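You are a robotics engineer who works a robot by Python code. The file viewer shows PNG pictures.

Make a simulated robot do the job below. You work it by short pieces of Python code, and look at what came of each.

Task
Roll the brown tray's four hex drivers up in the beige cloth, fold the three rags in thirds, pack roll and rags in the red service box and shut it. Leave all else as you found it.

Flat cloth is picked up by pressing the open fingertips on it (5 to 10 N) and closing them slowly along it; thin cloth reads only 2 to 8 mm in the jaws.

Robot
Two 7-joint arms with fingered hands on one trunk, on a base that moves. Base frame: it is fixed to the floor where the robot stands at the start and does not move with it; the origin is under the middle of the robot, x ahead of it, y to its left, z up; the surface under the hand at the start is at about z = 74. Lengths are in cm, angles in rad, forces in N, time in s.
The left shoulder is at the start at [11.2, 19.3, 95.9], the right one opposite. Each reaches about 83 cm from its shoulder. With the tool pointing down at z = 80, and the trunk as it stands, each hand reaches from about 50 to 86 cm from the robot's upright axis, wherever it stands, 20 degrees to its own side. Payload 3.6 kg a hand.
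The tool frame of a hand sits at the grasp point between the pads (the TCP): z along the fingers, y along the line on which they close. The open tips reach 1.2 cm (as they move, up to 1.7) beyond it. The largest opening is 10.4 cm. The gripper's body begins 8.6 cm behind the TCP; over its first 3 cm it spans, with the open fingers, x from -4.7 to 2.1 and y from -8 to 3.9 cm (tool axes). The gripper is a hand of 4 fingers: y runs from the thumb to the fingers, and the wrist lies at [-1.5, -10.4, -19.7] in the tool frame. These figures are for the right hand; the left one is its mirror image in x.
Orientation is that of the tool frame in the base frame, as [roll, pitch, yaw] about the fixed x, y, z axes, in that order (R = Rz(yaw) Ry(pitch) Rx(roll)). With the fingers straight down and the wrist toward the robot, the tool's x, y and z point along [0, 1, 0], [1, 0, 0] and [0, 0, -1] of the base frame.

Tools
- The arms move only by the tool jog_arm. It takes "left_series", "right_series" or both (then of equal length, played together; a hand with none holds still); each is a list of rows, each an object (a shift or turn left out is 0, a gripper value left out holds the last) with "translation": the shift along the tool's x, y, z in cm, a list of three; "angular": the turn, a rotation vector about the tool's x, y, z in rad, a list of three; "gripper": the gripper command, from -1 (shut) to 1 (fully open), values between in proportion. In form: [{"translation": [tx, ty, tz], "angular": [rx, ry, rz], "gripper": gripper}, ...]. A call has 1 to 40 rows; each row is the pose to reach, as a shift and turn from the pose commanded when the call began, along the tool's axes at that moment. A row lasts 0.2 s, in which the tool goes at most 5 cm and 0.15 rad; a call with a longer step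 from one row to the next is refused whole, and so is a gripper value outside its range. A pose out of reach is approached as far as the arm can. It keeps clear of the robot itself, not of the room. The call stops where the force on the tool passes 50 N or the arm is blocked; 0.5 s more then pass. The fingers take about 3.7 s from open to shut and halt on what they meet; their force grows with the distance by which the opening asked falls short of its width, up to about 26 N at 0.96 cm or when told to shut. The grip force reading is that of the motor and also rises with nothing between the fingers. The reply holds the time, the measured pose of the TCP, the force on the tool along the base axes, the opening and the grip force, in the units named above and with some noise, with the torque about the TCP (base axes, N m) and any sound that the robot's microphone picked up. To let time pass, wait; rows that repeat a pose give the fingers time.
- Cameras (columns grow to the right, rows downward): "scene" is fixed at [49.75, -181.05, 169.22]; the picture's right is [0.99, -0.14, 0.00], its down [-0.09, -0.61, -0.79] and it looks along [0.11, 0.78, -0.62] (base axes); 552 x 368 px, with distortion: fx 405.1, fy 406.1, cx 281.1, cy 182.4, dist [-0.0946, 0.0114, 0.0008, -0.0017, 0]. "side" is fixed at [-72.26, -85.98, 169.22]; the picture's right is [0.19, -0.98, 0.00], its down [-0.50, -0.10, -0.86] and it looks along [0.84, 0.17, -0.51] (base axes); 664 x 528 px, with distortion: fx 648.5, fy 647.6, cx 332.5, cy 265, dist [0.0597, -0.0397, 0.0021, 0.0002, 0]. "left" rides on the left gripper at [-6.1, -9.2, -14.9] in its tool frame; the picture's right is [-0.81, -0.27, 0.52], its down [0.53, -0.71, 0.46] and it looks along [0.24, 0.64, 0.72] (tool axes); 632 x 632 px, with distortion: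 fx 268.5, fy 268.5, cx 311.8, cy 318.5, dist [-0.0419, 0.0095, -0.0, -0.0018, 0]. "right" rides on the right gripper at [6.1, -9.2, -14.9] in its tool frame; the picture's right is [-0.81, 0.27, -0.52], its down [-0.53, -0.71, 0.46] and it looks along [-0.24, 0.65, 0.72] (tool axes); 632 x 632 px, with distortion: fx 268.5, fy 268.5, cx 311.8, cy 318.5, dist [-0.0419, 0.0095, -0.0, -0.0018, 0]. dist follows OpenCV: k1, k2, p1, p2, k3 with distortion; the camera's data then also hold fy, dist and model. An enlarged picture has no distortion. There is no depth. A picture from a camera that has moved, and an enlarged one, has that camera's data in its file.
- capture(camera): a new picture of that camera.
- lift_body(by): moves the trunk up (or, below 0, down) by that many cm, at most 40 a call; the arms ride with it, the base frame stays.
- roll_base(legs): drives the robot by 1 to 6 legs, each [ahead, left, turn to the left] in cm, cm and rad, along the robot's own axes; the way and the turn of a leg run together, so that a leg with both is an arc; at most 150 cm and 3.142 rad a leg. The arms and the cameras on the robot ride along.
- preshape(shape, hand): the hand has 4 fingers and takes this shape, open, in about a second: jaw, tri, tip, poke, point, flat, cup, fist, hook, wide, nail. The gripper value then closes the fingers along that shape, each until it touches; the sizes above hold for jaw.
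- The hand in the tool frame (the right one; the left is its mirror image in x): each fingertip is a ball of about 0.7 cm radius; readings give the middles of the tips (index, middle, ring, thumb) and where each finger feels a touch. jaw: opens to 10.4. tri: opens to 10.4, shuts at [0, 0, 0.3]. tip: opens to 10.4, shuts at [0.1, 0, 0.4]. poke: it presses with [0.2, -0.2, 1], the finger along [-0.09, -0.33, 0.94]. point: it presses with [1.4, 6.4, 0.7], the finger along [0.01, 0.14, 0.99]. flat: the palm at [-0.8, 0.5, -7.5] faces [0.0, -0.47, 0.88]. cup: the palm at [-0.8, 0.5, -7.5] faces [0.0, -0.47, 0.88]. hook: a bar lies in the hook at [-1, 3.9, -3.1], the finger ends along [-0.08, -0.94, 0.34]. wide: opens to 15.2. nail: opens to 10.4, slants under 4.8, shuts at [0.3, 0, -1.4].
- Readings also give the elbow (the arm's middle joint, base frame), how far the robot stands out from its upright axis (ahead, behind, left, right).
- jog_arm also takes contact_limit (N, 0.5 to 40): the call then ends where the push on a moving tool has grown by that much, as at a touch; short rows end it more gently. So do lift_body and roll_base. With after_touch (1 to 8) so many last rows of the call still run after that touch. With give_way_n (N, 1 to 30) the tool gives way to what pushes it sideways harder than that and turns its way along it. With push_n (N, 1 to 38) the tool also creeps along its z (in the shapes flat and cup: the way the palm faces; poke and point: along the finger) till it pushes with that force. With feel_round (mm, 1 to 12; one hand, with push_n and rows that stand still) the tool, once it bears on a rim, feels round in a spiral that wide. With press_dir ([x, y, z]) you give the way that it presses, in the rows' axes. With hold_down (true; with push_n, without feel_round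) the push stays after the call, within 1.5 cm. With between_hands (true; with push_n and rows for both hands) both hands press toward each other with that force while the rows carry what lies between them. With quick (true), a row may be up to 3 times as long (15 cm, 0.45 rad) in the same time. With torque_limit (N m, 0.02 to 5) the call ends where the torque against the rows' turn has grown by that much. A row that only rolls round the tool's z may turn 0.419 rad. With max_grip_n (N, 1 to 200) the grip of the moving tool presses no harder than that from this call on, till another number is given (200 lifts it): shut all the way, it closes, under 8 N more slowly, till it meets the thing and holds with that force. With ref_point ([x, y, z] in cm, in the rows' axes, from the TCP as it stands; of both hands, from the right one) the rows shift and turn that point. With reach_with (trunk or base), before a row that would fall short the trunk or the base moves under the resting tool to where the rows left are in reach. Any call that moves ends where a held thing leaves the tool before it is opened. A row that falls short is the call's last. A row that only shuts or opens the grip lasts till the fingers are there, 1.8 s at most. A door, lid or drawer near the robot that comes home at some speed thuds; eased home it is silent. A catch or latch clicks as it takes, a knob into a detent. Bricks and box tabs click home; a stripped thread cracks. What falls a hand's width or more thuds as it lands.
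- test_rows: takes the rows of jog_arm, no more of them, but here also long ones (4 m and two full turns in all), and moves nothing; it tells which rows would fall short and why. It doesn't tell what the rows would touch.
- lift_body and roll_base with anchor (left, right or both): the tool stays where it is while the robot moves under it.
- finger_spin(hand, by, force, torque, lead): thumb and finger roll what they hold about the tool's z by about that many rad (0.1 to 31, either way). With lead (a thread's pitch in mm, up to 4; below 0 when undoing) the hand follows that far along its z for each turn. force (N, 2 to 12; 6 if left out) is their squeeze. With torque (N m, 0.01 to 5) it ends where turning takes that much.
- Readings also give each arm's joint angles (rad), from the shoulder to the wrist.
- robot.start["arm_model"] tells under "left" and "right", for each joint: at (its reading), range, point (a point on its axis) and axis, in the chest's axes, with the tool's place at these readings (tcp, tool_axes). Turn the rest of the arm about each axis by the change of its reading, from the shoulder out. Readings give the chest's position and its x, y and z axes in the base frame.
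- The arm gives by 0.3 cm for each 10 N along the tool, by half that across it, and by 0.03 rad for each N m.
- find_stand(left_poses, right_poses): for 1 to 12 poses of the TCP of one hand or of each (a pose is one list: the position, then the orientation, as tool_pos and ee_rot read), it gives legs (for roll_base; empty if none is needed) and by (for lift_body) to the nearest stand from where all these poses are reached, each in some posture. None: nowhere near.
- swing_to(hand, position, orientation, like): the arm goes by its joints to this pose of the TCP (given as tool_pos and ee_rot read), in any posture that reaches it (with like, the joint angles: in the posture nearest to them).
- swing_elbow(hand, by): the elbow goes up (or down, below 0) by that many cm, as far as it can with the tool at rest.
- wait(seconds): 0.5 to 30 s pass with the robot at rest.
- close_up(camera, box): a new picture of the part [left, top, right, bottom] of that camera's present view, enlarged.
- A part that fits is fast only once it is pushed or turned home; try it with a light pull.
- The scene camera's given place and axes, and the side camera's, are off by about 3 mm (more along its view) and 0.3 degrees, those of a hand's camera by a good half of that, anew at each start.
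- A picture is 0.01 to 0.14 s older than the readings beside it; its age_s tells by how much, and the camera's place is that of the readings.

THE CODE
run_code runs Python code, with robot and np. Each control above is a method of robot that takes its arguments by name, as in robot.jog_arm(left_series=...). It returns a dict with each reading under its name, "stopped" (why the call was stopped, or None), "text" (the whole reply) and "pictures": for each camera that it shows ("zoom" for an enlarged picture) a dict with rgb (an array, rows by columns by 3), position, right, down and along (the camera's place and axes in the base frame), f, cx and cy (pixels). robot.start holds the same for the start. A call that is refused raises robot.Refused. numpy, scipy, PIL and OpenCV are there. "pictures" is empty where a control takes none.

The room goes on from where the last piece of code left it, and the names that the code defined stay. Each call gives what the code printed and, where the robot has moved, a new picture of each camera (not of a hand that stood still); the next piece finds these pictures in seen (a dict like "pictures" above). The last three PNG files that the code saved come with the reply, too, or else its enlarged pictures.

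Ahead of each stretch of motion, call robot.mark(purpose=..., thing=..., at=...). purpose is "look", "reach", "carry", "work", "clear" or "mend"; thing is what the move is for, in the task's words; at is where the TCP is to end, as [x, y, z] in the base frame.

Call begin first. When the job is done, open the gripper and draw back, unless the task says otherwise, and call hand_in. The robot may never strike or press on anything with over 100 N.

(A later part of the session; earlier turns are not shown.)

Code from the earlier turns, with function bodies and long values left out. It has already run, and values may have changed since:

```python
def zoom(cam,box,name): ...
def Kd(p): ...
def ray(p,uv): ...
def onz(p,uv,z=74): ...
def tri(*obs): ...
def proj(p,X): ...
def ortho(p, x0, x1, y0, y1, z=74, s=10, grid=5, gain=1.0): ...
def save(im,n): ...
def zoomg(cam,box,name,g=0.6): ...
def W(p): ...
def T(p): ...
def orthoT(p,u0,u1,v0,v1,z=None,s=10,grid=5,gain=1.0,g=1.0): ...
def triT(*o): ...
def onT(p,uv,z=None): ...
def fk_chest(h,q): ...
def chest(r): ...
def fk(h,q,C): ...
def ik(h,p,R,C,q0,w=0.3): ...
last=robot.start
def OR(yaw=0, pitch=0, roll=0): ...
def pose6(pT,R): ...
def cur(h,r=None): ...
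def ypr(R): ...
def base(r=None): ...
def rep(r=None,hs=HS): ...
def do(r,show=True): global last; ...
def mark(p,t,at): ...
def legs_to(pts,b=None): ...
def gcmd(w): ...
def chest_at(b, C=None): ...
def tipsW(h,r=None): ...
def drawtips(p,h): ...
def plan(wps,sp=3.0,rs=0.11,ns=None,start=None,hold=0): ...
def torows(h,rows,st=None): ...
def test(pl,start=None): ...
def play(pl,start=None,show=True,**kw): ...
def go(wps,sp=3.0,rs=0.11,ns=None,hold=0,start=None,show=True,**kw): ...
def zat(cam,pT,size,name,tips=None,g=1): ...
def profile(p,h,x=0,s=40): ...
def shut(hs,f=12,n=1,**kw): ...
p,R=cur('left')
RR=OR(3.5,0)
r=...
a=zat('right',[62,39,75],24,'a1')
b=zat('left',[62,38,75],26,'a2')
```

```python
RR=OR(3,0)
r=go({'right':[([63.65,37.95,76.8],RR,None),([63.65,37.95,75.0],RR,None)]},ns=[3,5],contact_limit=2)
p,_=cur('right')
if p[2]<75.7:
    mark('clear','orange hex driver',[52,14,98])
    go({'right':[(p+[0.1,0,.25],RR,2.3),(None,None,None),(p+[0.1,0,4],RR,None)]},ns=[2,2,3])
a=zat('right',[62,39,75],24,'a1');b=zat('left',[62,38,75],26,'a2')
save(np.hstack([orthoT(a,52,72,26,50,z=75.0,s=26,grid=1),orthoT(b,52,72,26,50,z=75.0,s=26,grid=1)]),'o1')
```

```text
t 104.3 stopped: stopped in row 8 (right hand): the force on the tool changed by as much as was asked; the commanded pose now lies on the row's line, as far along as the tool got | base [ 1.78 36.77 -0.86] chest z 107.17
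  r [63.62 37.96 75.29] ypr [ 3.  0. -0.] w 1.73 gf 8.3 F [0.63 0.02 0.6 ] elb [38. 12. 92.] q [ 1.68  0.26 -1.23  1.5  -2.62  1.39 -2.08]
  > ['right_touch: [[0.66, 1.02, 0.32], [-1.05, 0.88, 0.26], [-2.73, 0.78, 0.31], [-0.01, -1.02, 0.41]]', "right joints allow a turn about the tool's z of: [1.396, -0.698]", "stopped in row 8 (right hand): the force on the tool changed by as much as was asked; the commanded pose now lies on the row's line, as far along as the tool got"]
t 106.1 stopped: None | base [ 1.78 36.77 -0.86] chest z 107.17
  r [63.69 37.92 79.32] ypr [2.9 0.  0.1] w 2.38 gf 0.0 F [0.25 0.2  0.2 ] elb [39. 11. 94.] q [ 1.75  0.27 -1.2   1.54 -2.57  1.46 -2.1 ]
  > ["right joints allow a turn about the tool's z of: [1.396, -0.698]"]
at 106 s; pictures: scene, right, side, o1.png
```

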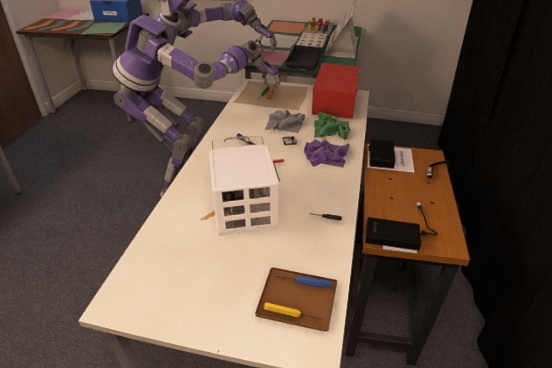

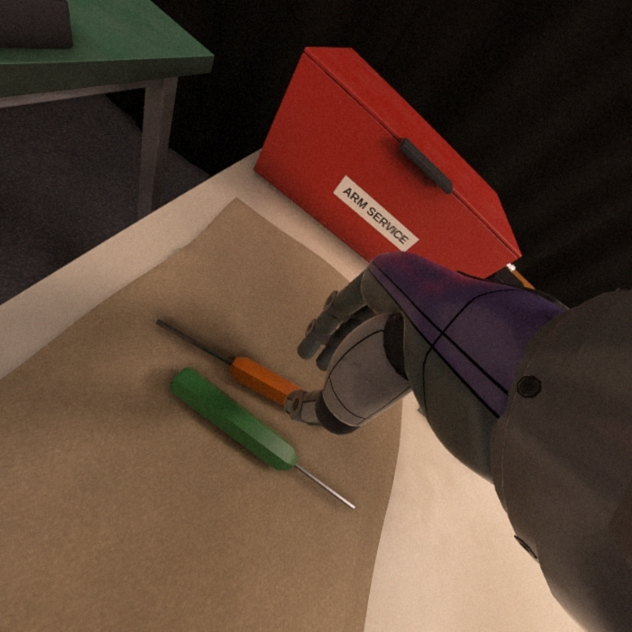

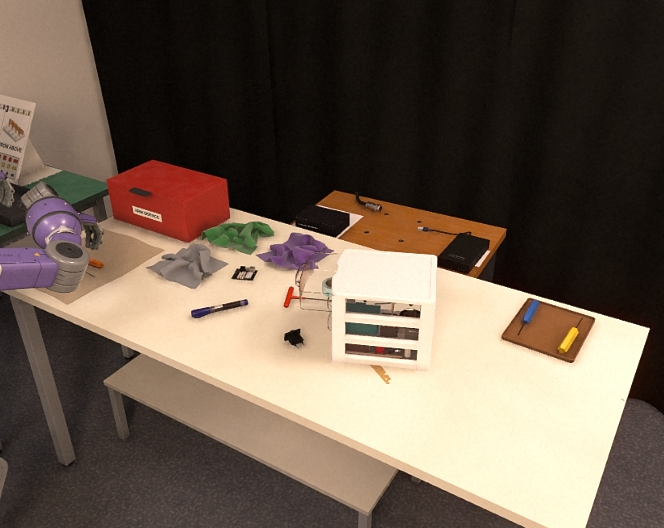

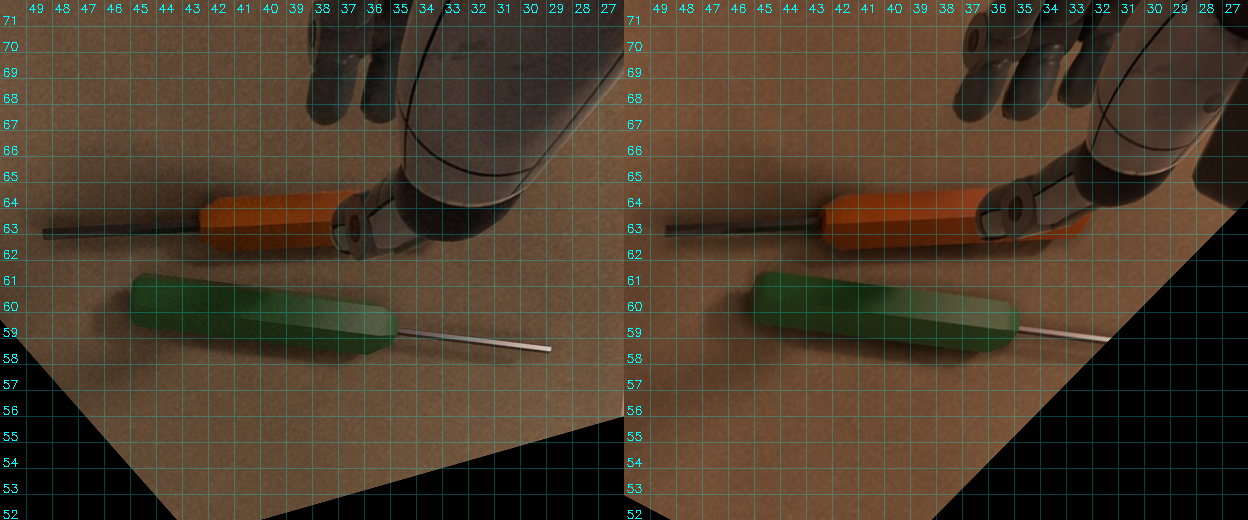

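```python
mark('clear','orange hex driver',[48,10,101])
go({'right':[([60,30,90],OR(2,0),None),([55,20,96],OR(0,0),None)],'left':[([53,58,95],OR(0,0),None),([50,56,99],OR(0,0),2.4)]})
ps=pose6([48,10,101],OR(0,0))
q,e,er=ik('right',W([48,10,101]),OR(0,0),chest(last),np.array([2.0,1.2,-.9,2.25,1.2,-1.65,1.0]));print(q,e,er)
try:
    do(robot.swing_to(hand='right',position=ps[:3],orientation=ps[3:],like=[float(x) for x in q]))
except robot.Refused as ex: print('refused',ex)
```

```text
t 108.7 stopped: None | base [ 1.78 36.78 -0.86] chest z 107.09
  r [55.02 20.05 96.01] ypr [ 0.4 -0.1 -0.1] w 2.38 gf 0.0 F [0.27 0.42 0.1 ] elb [ 33.  -4. 101.] q [ 1.89  0.79 -0.87  2.07 -2.12  1.79 -2.17]
  l [49.98 55.98 98.99] ypr [ 0.1 -0.1  0. ] w 2.42 gf 0.0 F [ 0.03 -0.09  0.  ] elb [ 29.  81. 106.] q [ 2.11  1.04 -0.99  2.25  1.26 -1.74  1.09]
  > ["left joints allow a turn about the tool's z of: [3.665, -2.094]", "right joints allow a turn about the tool's z of: [4.538, -0.698]"]
[ 2.04  1.23 -0.85  2.21  1.37 -1.68  0.87] 0.0008074776868588719 2.9817073379565586e-05
t 115.0 stopped: None | base [ 1.78 36.77 -0.86] chest z 107.25
  l [50.01 55.99 98.96] ypr [ 0.1 -0.1  0. ] w 2.45 gf 0.0 F [ 0.2  -0.25  0.  ] elb [ 29.  81. 106.] q [ 2.1   1.05 -1.    2.25  1.25 -1.73  1.09]
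  r [ 48.01  10.   101.02] ypr [-0.3 -0.   0.1] w 2.34 gf 0.0 F [0.43 0.27 0.  ] elb [ 23. -11. 106.] q [ 2.02  1.23 -0.82  2.21  1.36 -1.69  0.87]
at 115 s; pictures: scene, right, left, side
```

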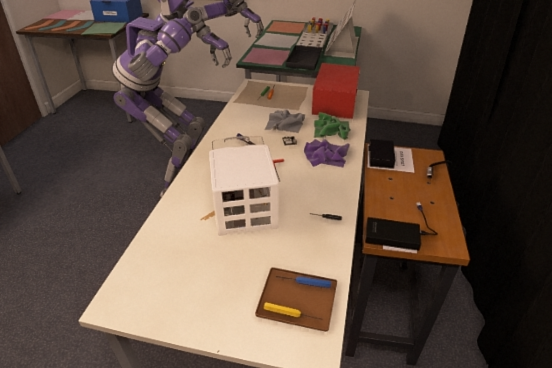

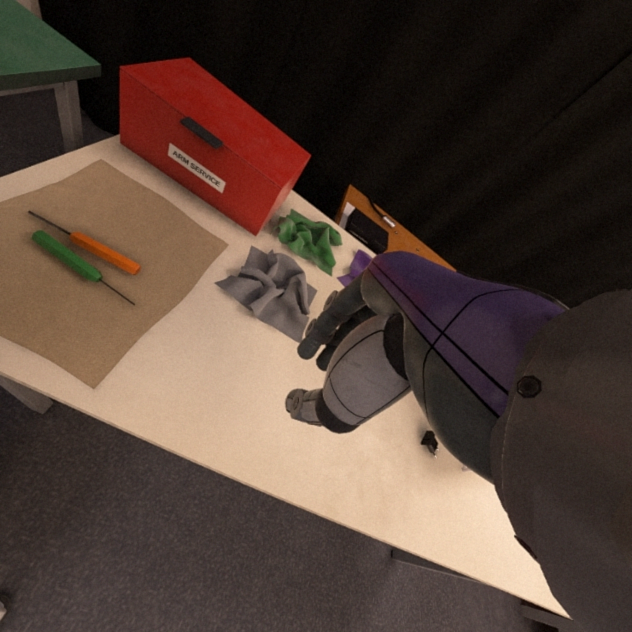

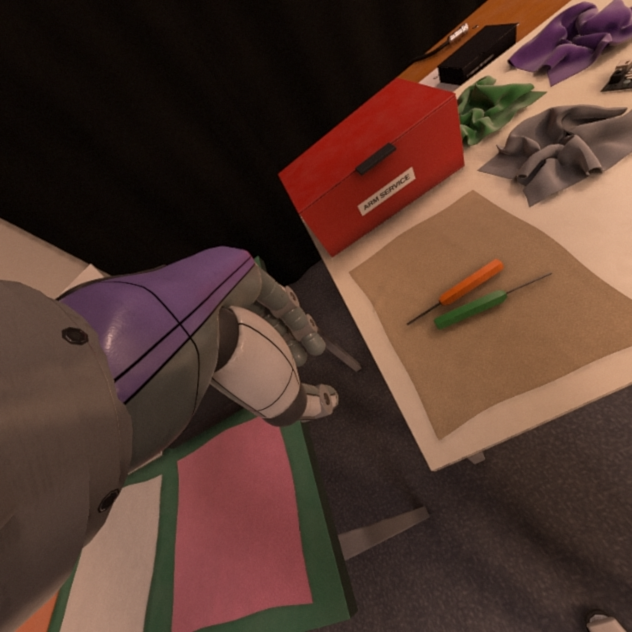

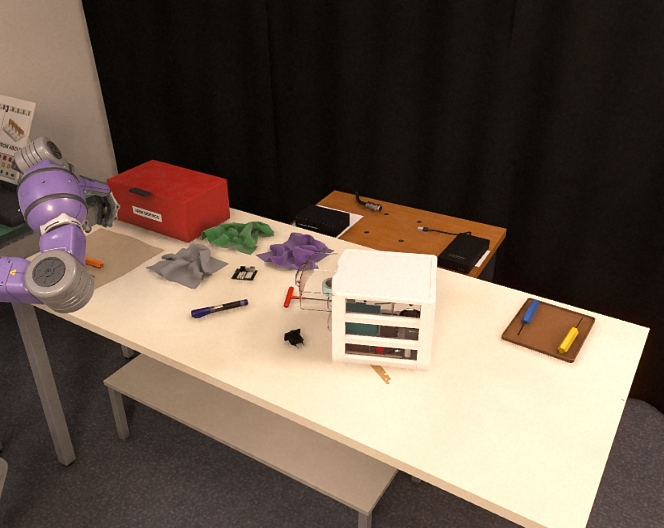

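```python
mark('reach','yellow and blue hex drivers',[75,-91,99])
r=do(robot.roll_base(legs=legs_to([(0,-95,12),(14,-132,35)])))
if r['stopped'] is None:
    r=do(robot.roll_base(legs=legs_to([(50,-140,62),(89,-141,84)])))
a=zat('right',[100,-84,75],28,'a1');b=zat('left',[100,-84,75],28,'a2')
save(np.hstack([orthoT(a,88,112,-96,-72,z=75.25,s=26,grid=1),orthoT(b,88,112,-96,-72,z=75.25,s=26,grid=1)]),'o1')
```

```text
t 130.6 stopped: None | base [  11.76 -134.32   32.89] chest z 107.24
  l [ 41.22 -91.68  98.95] ypr [33.8 -0.1 -0. ] w 2.45 gf 0.0 F [ 0.22 -0.02  0.2 ] elb [ 10. -82. 106.] q [ 2.1   1.05 -1.    2.25  1.25 -1.73  1.09]
  r [  65.09 -131.02  101.02] ypr [33.5  0.   0. ] w 2.34 gf 0.2 F [0.18 0.39 0.1 ] elb [  56. -163.  106.] q [ 2.02  1.23 -0.82  2.21  1.36 -1.69  0.87]
t 137.5 stopped: None | base [  88.4  -140.9    84.68] chest z 107.25
  l [ 72.83 -91.46  98.96] ypr [85.7 -0.1  0. ] w 2.45 gf 0.0 F [0.19 0.07 0.1 ] elb [  46. -110.  106.] q [ 2.1   1.05 -1.    2.25  1.25 -1.73  1.09]
  r [118.52 -96.97 101.03] ypr [85.4 -0.  -0. ] w 2.34 gf 0.0 F [-0.23  0.34  0.2 ] elb [ 138. -124.  106.] q [ 2.02  1.23 -0.82  2.21  1.36 -1.69  0.87]
at 137 s; pictures: scene, right, left, side, o1.png
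```

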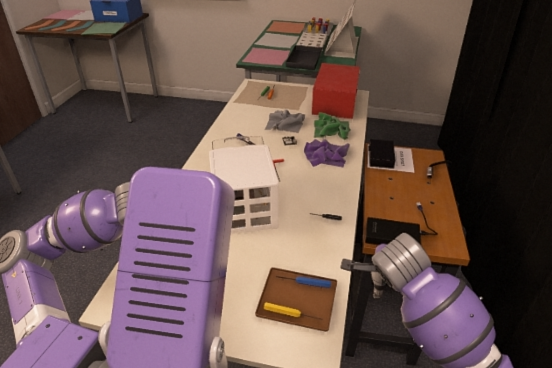

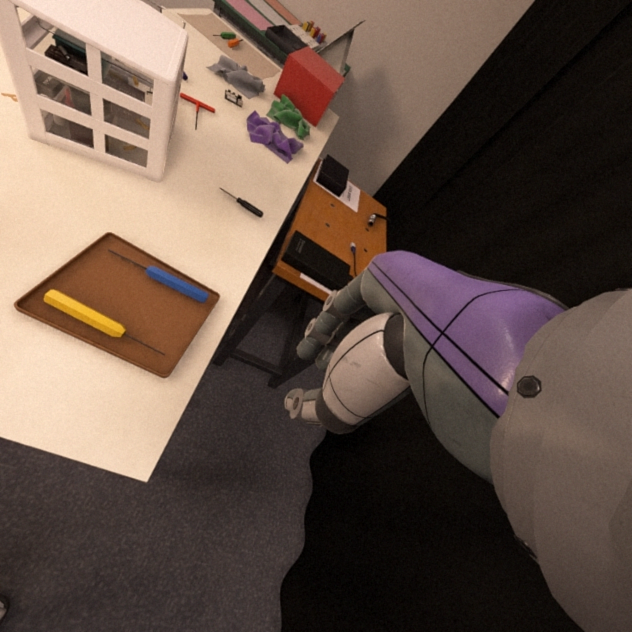

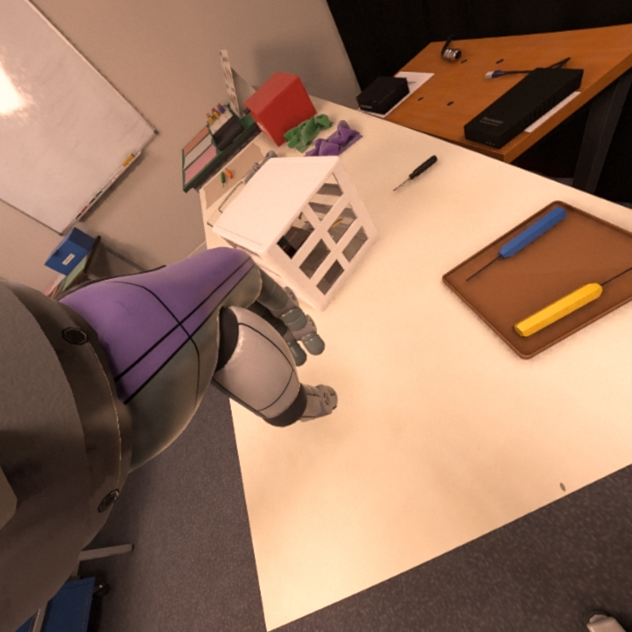

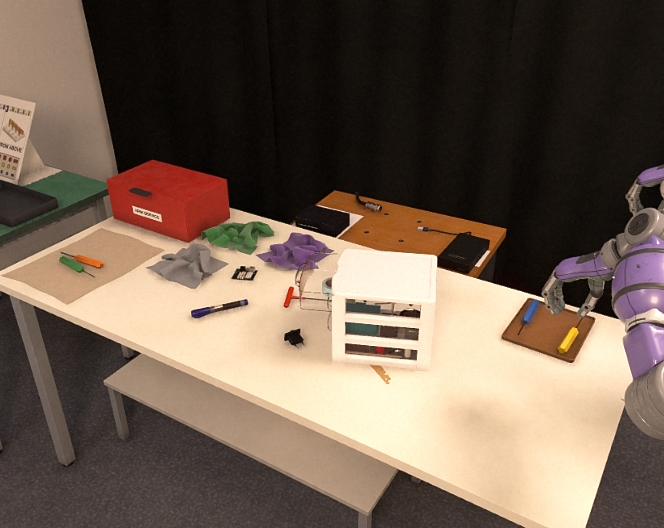

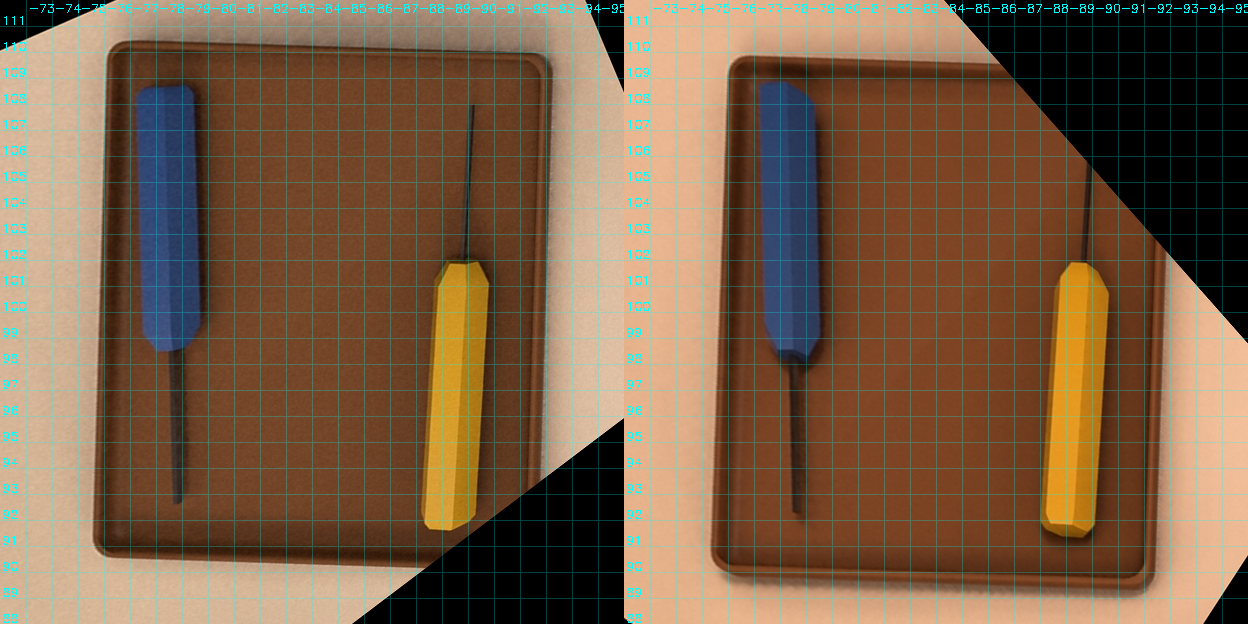

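```python
def grab(h,p,R,thing,zok=75.7):
    r=go({h:[([p[0],p[1],76.7],R,None),([p[0],p[1],75.2],R,None)]},ns=[2,4],contact_limit=3)
    if cur(h)[0][2]<zok:
        shut(h,8,2,push_n=2)
        r=go({h:[(cur(h)[0]+[0,0,4],None,None)]},ns=[5])
        return r['stopped'] is None and last[h+'_gripper_width']>1.2
    return False
mark('reach','yellow hex driver',[96.8,-89.33,75.6])
R=OR(86.5,0)
go({'left':[([92,-89.8,85],R,2.2),([96.8,-89.33,78],R,2.2)],'right':[([122,-94,94],OR(88,0),2.2),([123,-92,91],OR(90,0),2.2)]})
ok=grab('left',[96.8,-89.33],R,'yellow');print(ok)
a=zat('left',cur('left')[0],14,'a1','left');b=zat('right',cur('left')[0],14,'a2')
save(np.hstack([a['im'],b['im']]),'o2')
```

```text
t 140.5 stopped: None | base [  88.42 -140.89   84.68] chest z 107.31
  l [ 96.83 -89.34  77.97] ypr [86.2 -0.3  0.1] w 2.24 gf 0.1 F [0.06 0.13 0.6 ] elb [  66. -101.   96.] q [ 1.83  0.31 -1.46  1.87  0.61 -1.63  1.5 ]
  r [123.05 -92.06  90.93] ypr [90.  -0.3  0.1] w 2.34 gf 0.0 F [-0.26  0.12 -0.1 ] elb [ 139. -127.  104.] q [ 1.74  1.31 -0.92  2.07  1.21 -1.3   0.63]
  > ["left joints allow a turn about the tool's z of: [3.84, -1.92]", "right joints allow a turn about the tool's z of: [2.618, -3.316]"]
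t 142.5 stopped: stopped in row 6 (left hand): the force on the tool changed by as much as was asked; the commanded pose now lies on the row's line, as far along as the tool got | base [  88.42 -140.89   84.68] chest z 107.22
  l [ 96.82 -89.36  75.62] ypr [86.8  0.2  0.2] w 2.24 gf 0.2 F [-0.25 -0.2   0.5 ] elb [  66. -101.   95.] q [ 1.8   0.31 -1.51  1.85  0.56 -1.6   1.53]
  > ['left_touch: [-, -, -, [-0.32, -2.15, 1.17]]', "left joints allow a turn about the tool's z of: [3.491, -1.92]", "stopped in row 6 (left hand): the force on the tool changed by as much as was asked; the commanded pose now lies on the row's line, as far along as the tool got"]
t 143.8 stopped: None | base [  88.42 -140.89   84.68] chest z 107.23
  l [ 96.81 -89.35  75.6 ] ypr [86.8  0.2  0.2] w 1.64 gf 7.7 F [0.32 0.01 1.8 ] elb [  66. -101.   95.] q [ 1.8   0.31 -1.51  1.85  0.56 -1.6   1.53]
  > ['left_mean force: [0.25, -0.18, 1.19]', 'left_touch: [[-0.62, 1.06, 0.32], [1.12, 1.06, 0.33], [2.72, 0.74, 0.29], [-0.13, -1.23, 0.54]]', 'right_mean force: [-0.08, 0.34, 0.05]', "left joints allow a turn about the tool's z of: [3.316, -1.92]"]
t 145.2 stopped: None | base [  88.42 -140.89   84.68] chest z 107.23
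  l [ 96.76 -89.38  79.58] ypr [86.8  0.3 -0.2] w 1.46 gf 7.7 F [-0.09 -0.03 -0.6 ] elb [  66. -101.   97.] q [ 1.85  0.31 -1.44  1.89  0.63 -1.67  1.5 ]
  > ['left_touch: [[-0.58, 1.01, 0.32], [1.11, 0.92, 0.36], [2.69, 0.77, 0.35], [0.02, -1.06, 0.38]]', "left joints allow a turn about the tool's z of: [3.84, -1.92]"]
True
at 145 s; pictures: scene, right, left, side, o2.png
```

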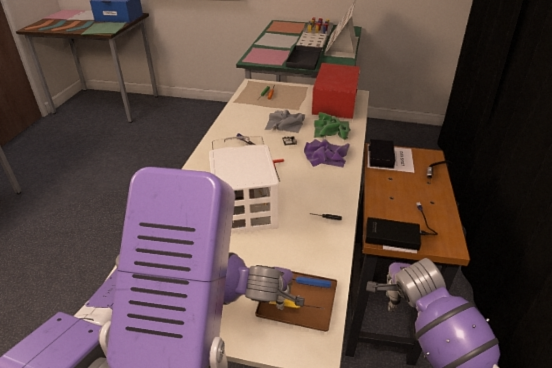

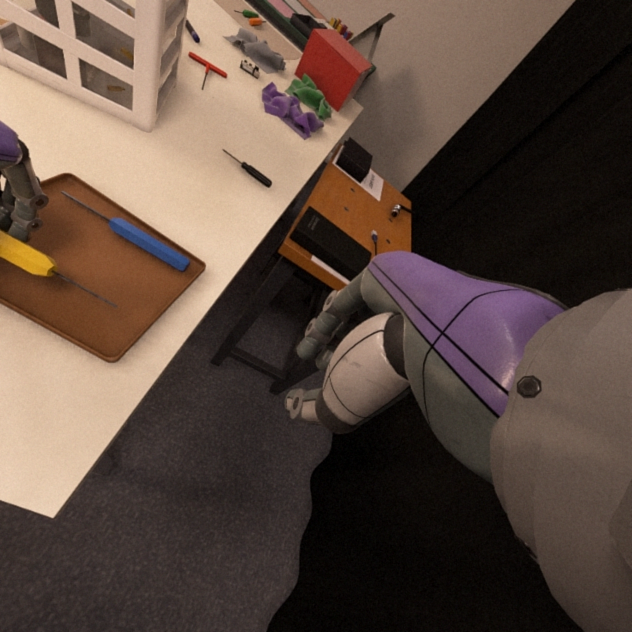

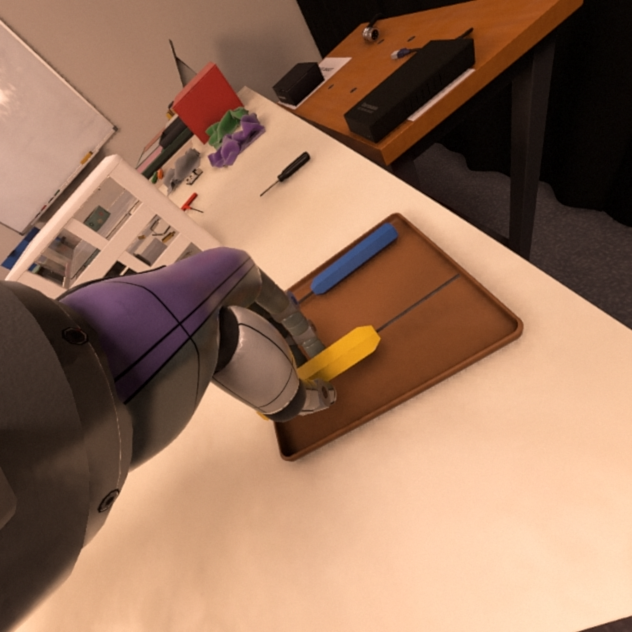

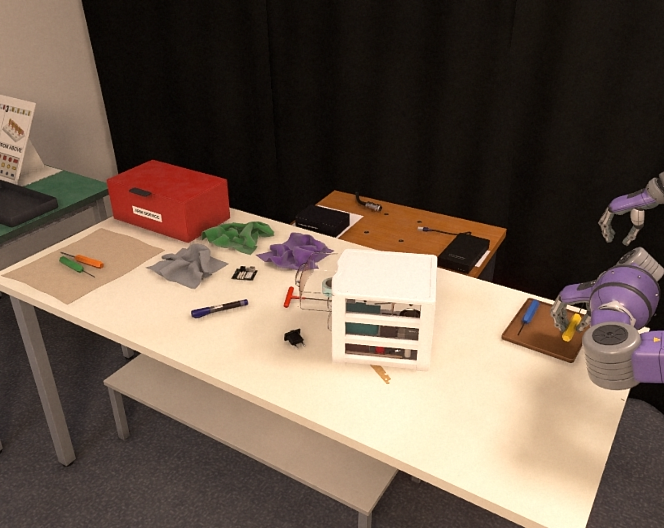

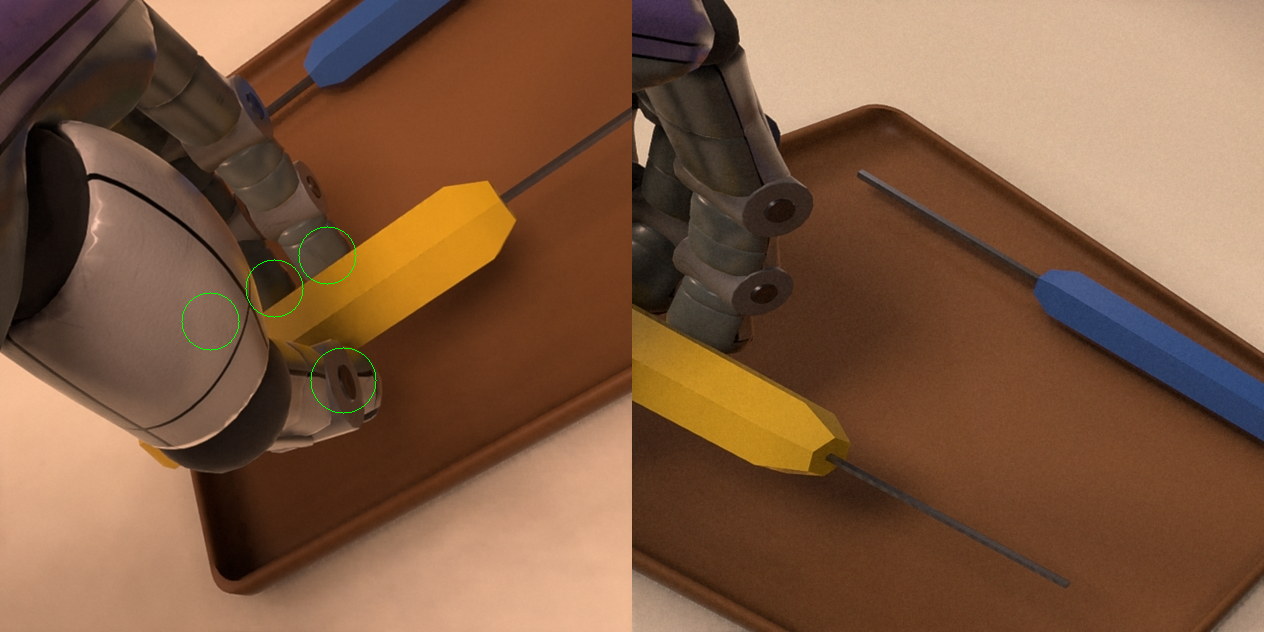

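```python
mark('reach','blue hex driver',[103,-80,75.6])
RR=OR(91,0)
r=go({'left':[([88,-90,87],None,None),([76,-91,96],OR(85,0),None),([74,-91,99],None,None)],'right':[([119,-88,89],RR,None),([106,-79.5,82],RR,None),([103,-78.45,78],RR,None)]})
if r['stopped'] is None:
    r=go({'right':[([103,-78.45,77],RR,None),([103,-78.45,75.6],RR,None)]},ns=[1,5],contact_limit=2)
a=zat('right',cur('right')[0],14,'a1','right');b=zat('left',cur('right')[0],14,'a2')
save(np.hstack([a['im'],b['im']]),'o2')
```

```text
t 148.5 stopped: None | base [  88.42 -140.89   84.68] chest z 107.26
  l [ 74.06 -90.96  99.04] ypr [85.2 -0.   0.2] w 1.56 gf 7.7 F [ 0.38  0.14 -0.6 ] elb [  47. -109.  107.] q [ 2.12  1.   -1.03  2.23  1.24 -1.73  1.1 ]
  r [102.96 -78.42  77.99] ypr [91.1  0.   0.1] w 2.34 gf 0.1 F [0.06 0.13 0.1 ] elb [ 124. -110.   94.] q [ 1.71  0.55 -1.16  1.6   0.69 -1.29  0.87]
  > ['left_touch: [[-0.59, 1.0, 0.34], [1.1, 1.01, 0.39], [2.65, 0.79, 0.27], [0.08, -1.1, 0.34]]', "left joints allow a turn about the tool's z of: [3.665, -2.269]", "right joints allow a turn about the tool's z of: [1.92, -1.745]"]
t 150.4 stopped: stopped in row 6 (right hand): the force on the tool changed by as much as was asked; the commanded pose now lies on the row's line, as far along as the tool got | base [  88.42 -140.89   84.68] chest z 107.26
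  r [103.07 -78.48  75.86] ypr [90.9  0.   0.1] w 2.34 gf 0.0 F [-0.09 -0.03  0.6 ] elb [ 124. -110.   94.] q [ 1.67  0.54 -1.17  1.58  0.66 -1.25  0.87]
  > ['left_touch: [[-0.65, 0.97, 0.31], [1.0, 0.97, 0.43], [2.72, 0.75, 0.32], [0.11, -1.16, 0.25]]', 'right_touch: [-, [-1.16, 2.4, 0.6], -, -]', "right joints allow a turn about the tool's z of: [1.745, -1.745]", "stopped in row 6 (right hand): the force on the tool changed by as much as was asked; the commanded pose now lies on the row's line, as far along as the tool got"]
at 150 s; pictures: scene, right, left, side, o2.png
```

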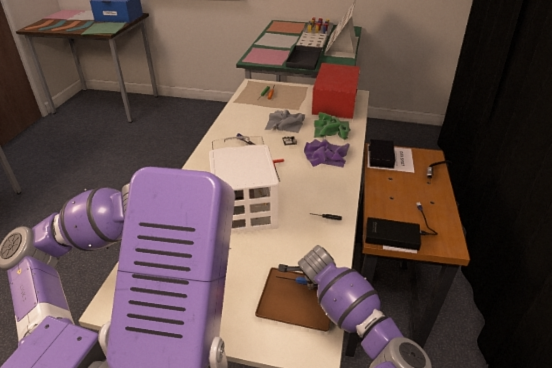

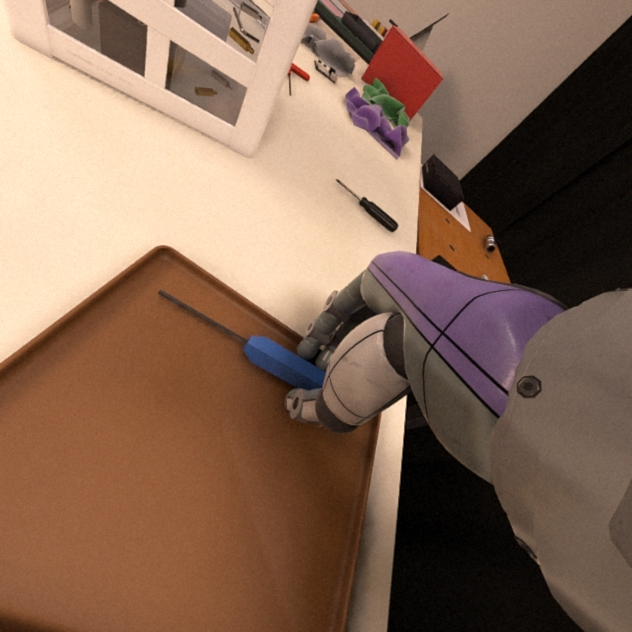

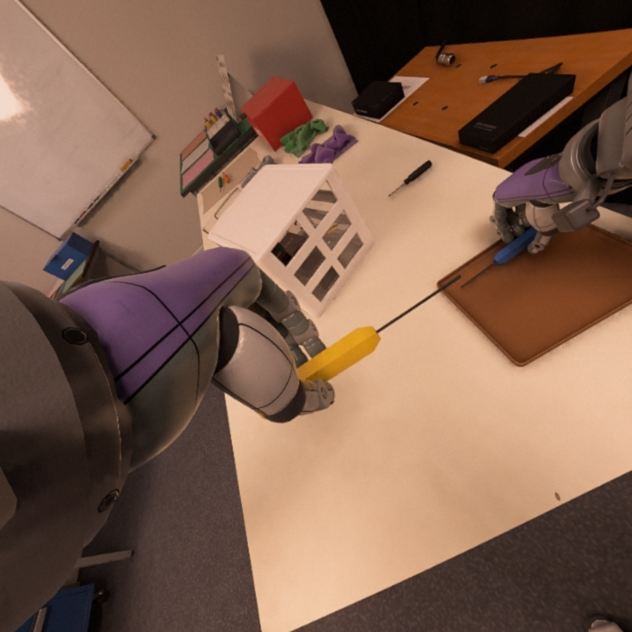

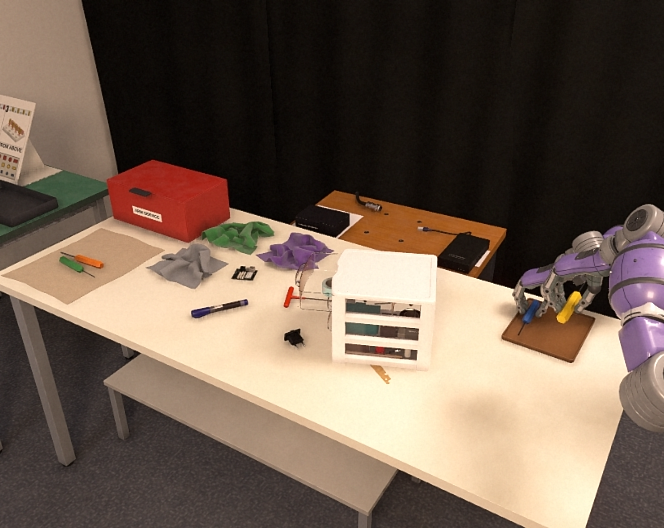

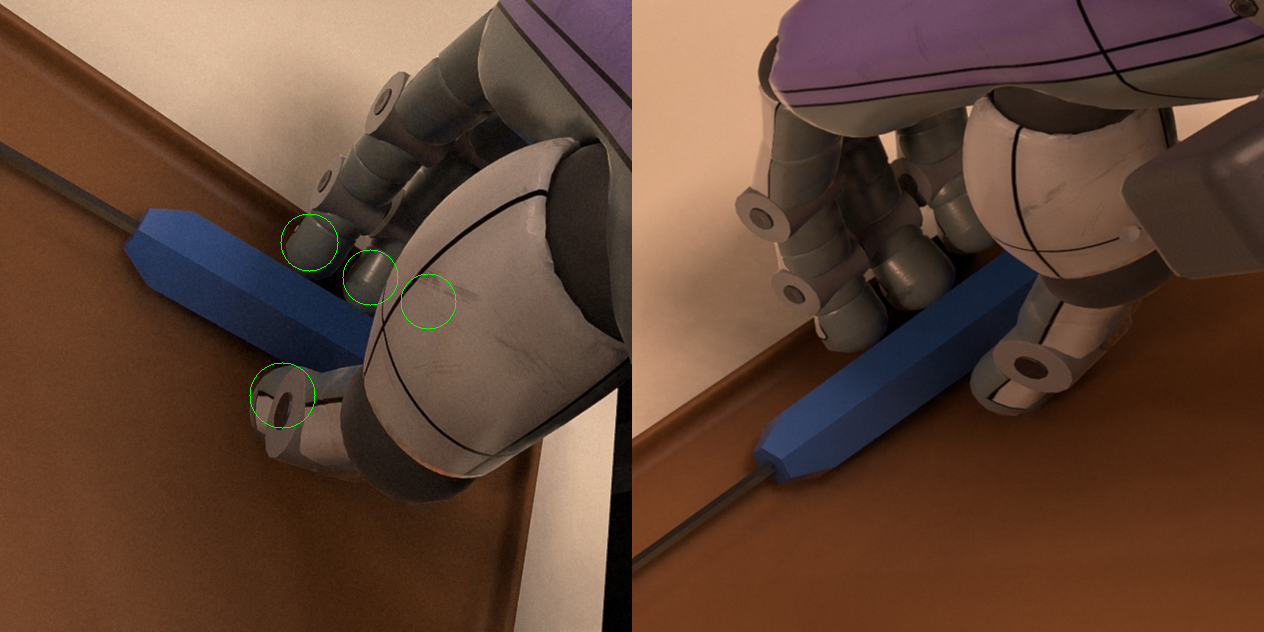

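```python
r=go({'right':[([103,-80.1,75.9],RR,None),([103,-80.05,75.2],RR,None)]},ns=[4,3],contact_limit=3)
ok=False
if cur('right')[0][2]<75.68:
    shut('right',8,2,push_n=2)
    mark('carry','blue hex driver',[120,-97,100])
    r=go({'right':[(cur('right')[0]+[0,0,4],None,None)]},ns=[5])
a=zat('right',cur('right')[0],14,'a1','right');b=zat('left',cur('right')[0],14,'a2')
save(np.hstack([a['im'],b['im']]),'o2')
```

```text
t 152.6 stopped: stopped in row 7 (right hand): the force on the tool changed by as much as was asked; the commanded pose now lies on the row's line, as far along as the tool got | base [  88.42 -140.89   84.68] chest z 107.26
  r [102.95 -80.1   75.63] ypr [91.1 -0.   0.1] w 2.36 gf 0.0 F [0.02 0.22 0.4 ] elb [ 125. -111.   93.] q [ 1.65  0.57 -1.17  1.66  0.64 -1.27  0.91]
  > ['left_touch: [[-0.58, 1.12, 0.28], [1.02, 1.04, 0.39], [2.73, 0.82, 0.29], [0.0, -1.1, 0.25]]', 'right_touch: [-, -, -, [0.39, -2.22, 1.15]]', "right joints allow a turn about the tool's z of: [1.92, -1.92]", "stopped in row 7 (right hand): the force on the tool changed by as much as was asked; the commanded pose now lies on the row's line, as far along as the tool got"]
t 154.3 stopped: None | base [  88.42 -140.89   84.68] chest z 107.26
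  r [102.97 -80.08  75.59] ypr [91.1 -0.   0.1] w 1.87 gf 8.5 F [0.2  0.61 2.5 ] elb [ 125. -111.   93.] q [ 1.64  0.57 -1.17  1.66  0.64 -1.27  0.91]
  > ['left_mean force: [0.26, -0.15, 0.12]', 'left_touch: [[-0.6, 1.0, 0.32], [0.96, 1.01, 0.41], [2.71, 0.79, 0.29], [-0.05, -1.13, 0.29]]', 'right_mean force: [0.38, 0.38, 2.41]', 'right_touch: [[0.7, 1.08, 0.37], [-1.06, 0.89, 0.29], [-2.71, 0.82, 0.29], [0.22, -1.21, 0.42]]', "right joints allow a turn about the tool's z of: [1.92, -1.92]"]
t 155.7 stopped: None | base [  88.42 -140.89   84.68] chest z 107.26
  r [102.99 -80.09  79.49] ypr [90.9 -0.   0.1] w 1.85 gf 8.4 F [ 0.43  0.27 -0.2 ] elb [ 125. -110.   94.] q [ 1.7   0.58 -1.13  1.7   0.69 -1.35  0.89]
  > ['left_touch: [[-0.61, 0.93, 0.29], [1.01, 1.03, 0.38], [2.67, 0.82, 0.21], [0.02, -1.11, 0.29]]', 'right_touch: [[0.71, 1.1, 0.32], [-1.12, 0.92, 0.27], [-2.68, 0.7, 0.25], [-0.04, -1.17, 0.36]]', "right joints allow a turn about the tool's z of: [2.094, -1.92]"]
at 156 s; pictures: scene, right, side, o2.png
```

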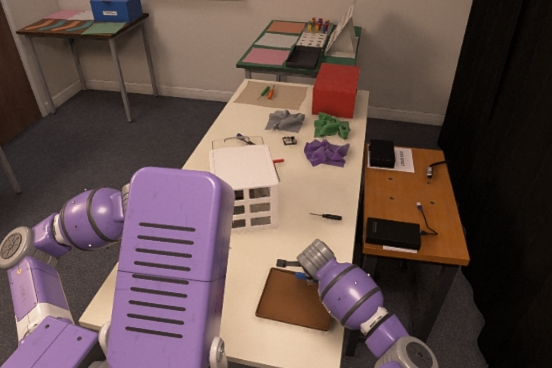

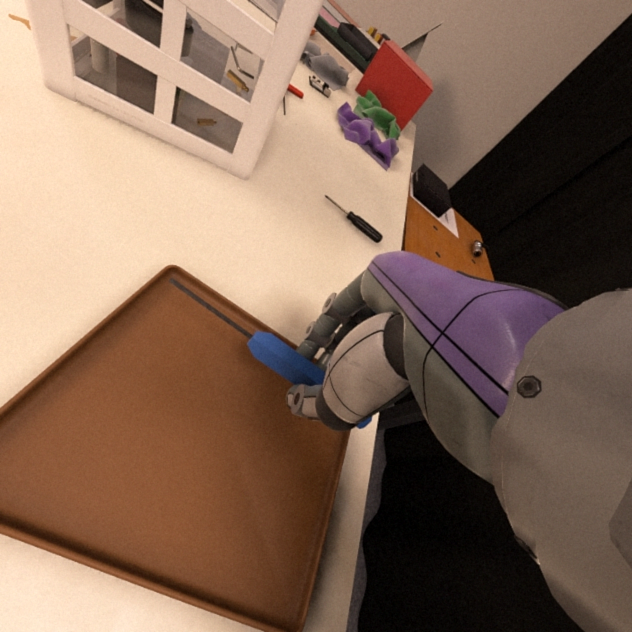

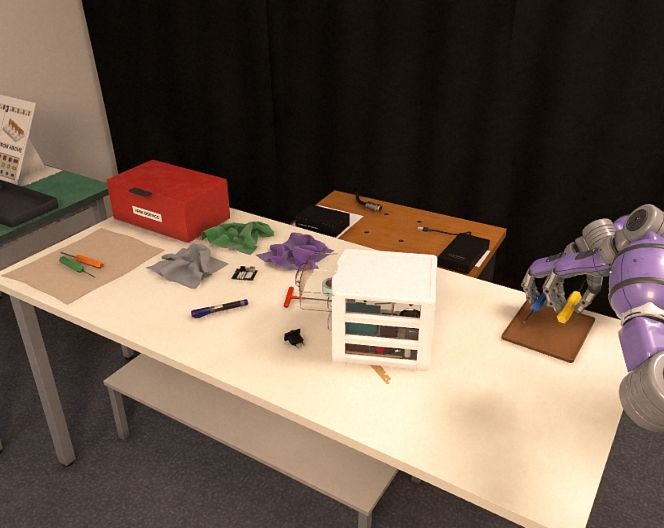

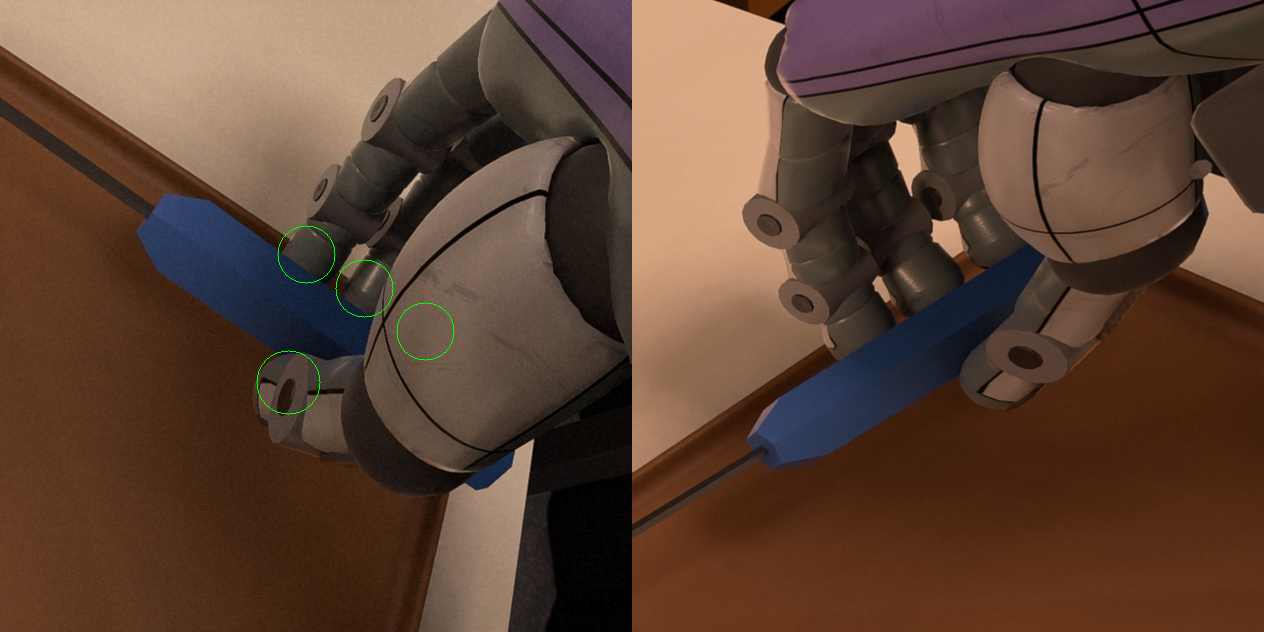

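```python
mark('carry','yellow and blue hex drivers',[50,55,99])
r=go({'right':[([108,-85,89],OR(89,0),None),([116,-94,99],OR(86,0),None)]})
if r['stopped'] is None:
    r=do(robot.roll_base(legs=legs_to([(50,-141,62),(14,-132,35),(0,-95,12)])))
if r['stopped'] is None:
    r=do(robot.roll_base(legs=legs_to([(1,39.5,0)])))
a=zat('right',[62,39,75],28,'a1');b=zat('left',[62,38,75],28,'a2')
save(np.hstack([orthoT(a,52,72,26,50,z=75.0,s=26,grid=1),orthoT(b,52,72,26,50,z=75.0,s=26,grid=1)]),'o1')
```

```text
t 158.5 stopped: None | base [  88.42 -140.89   84.68] chest z 107.21
  r [115.89 -94.    99.12] ypr [86.   0.2 -0.3] w 1.8 gf 8.0 F [ 0.08  0.35 -0.4 ] elb [ 136. -120.  104.] q [ 1.93  1.07 -0.79  2.18  1.23 -1.73  0.89]
  > ['left_touch: [[-0.6, 1.02, 0.33], [1.01, 1.02, 0.37], [2.65, 0.83, 0.28], [-0.07, -1.1, 0.32]]', 'right_touch: [[0.61, 0.98, 0.31], [-0.99, 0.87, 0.33], [-2.71, 0.79, 0.22], [-0.11, -1.08, 0.23]]', "right joints allow a turn about the tool's z of: [2.443, -3.491]"]
t 169.1 stopped: None | base [ -0.95 -96.61  13.98] chest z 107.21
  l [ 41.49 -66.58  99.02] ypr [14.2  0.   0.2] w 1.69 gf 8.1 F [-0.02 -0.22 -0.1 ] elb [ 15. -47. 106.] q [ 2.12  1.   -1.02  2.23  1.24 -1.74  1.1 ]
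  r [  52.29 -107.1    99.08] ypr [15.   0.1 -0.3] w 1.72 gf 7.9 F [ 0.27  0.42 -0.2 ] elb [  35. -135.  104.] q [ 1.93  1.07 -0.79  2.18  1.23 -1.73  0.89]
  > ['left_touch: [[-0.6, 0.97, 0.34], [1.07, 0.91, 0.25], [2.67, 0.77, 0.28], [0.04, -1.1, 0.24]]', 'right_touch: [[0.59, 1.08, 0.31], [-0.96, 0.89, 0.35], [-2.65, 0.8, 0.24], [0.01, -1.11, 0.29]]']
t 181.4 stopped: None | base [-1.94 41.45  1.78] chest z 107.21
  l [46.13 61.38 99.03] ypr [2.1 0.  0.2] w 1.54 gf 7.8 F [-0.12 -0.26 -0.3 ] elb [ 25.  86. 106.] q [ 2.12  1.   -1.02  2.23  1.24 -1.74  1.1 ]
  r [48.23 19.49 99.1 ] ypr [ 2.9  0.1 -0.3] w 1.66 gf 8.1 F [ 0.09  0.03 -0.3 ] elb [ 25.  -4. 104.] q [ 1.93  1.07 -0.79  2.18  1.23 -1.73  0.89]
  > ['left_touch: [[-0.63, 0.98, 0.36], [1.13, 0.91, 0.35], [2.71, 0.75, 0.31], [0.08, -1.09, 0.38]]', 'right_touch: [[0.65, 0.99, 0.29], [-1.11, 0.91, 0.35], [-2.66, 0.8, 0.23], [-0.06, -1.13, 0.38]]']
at 181 s; pictures: scene, right, left, side, o1.png
```

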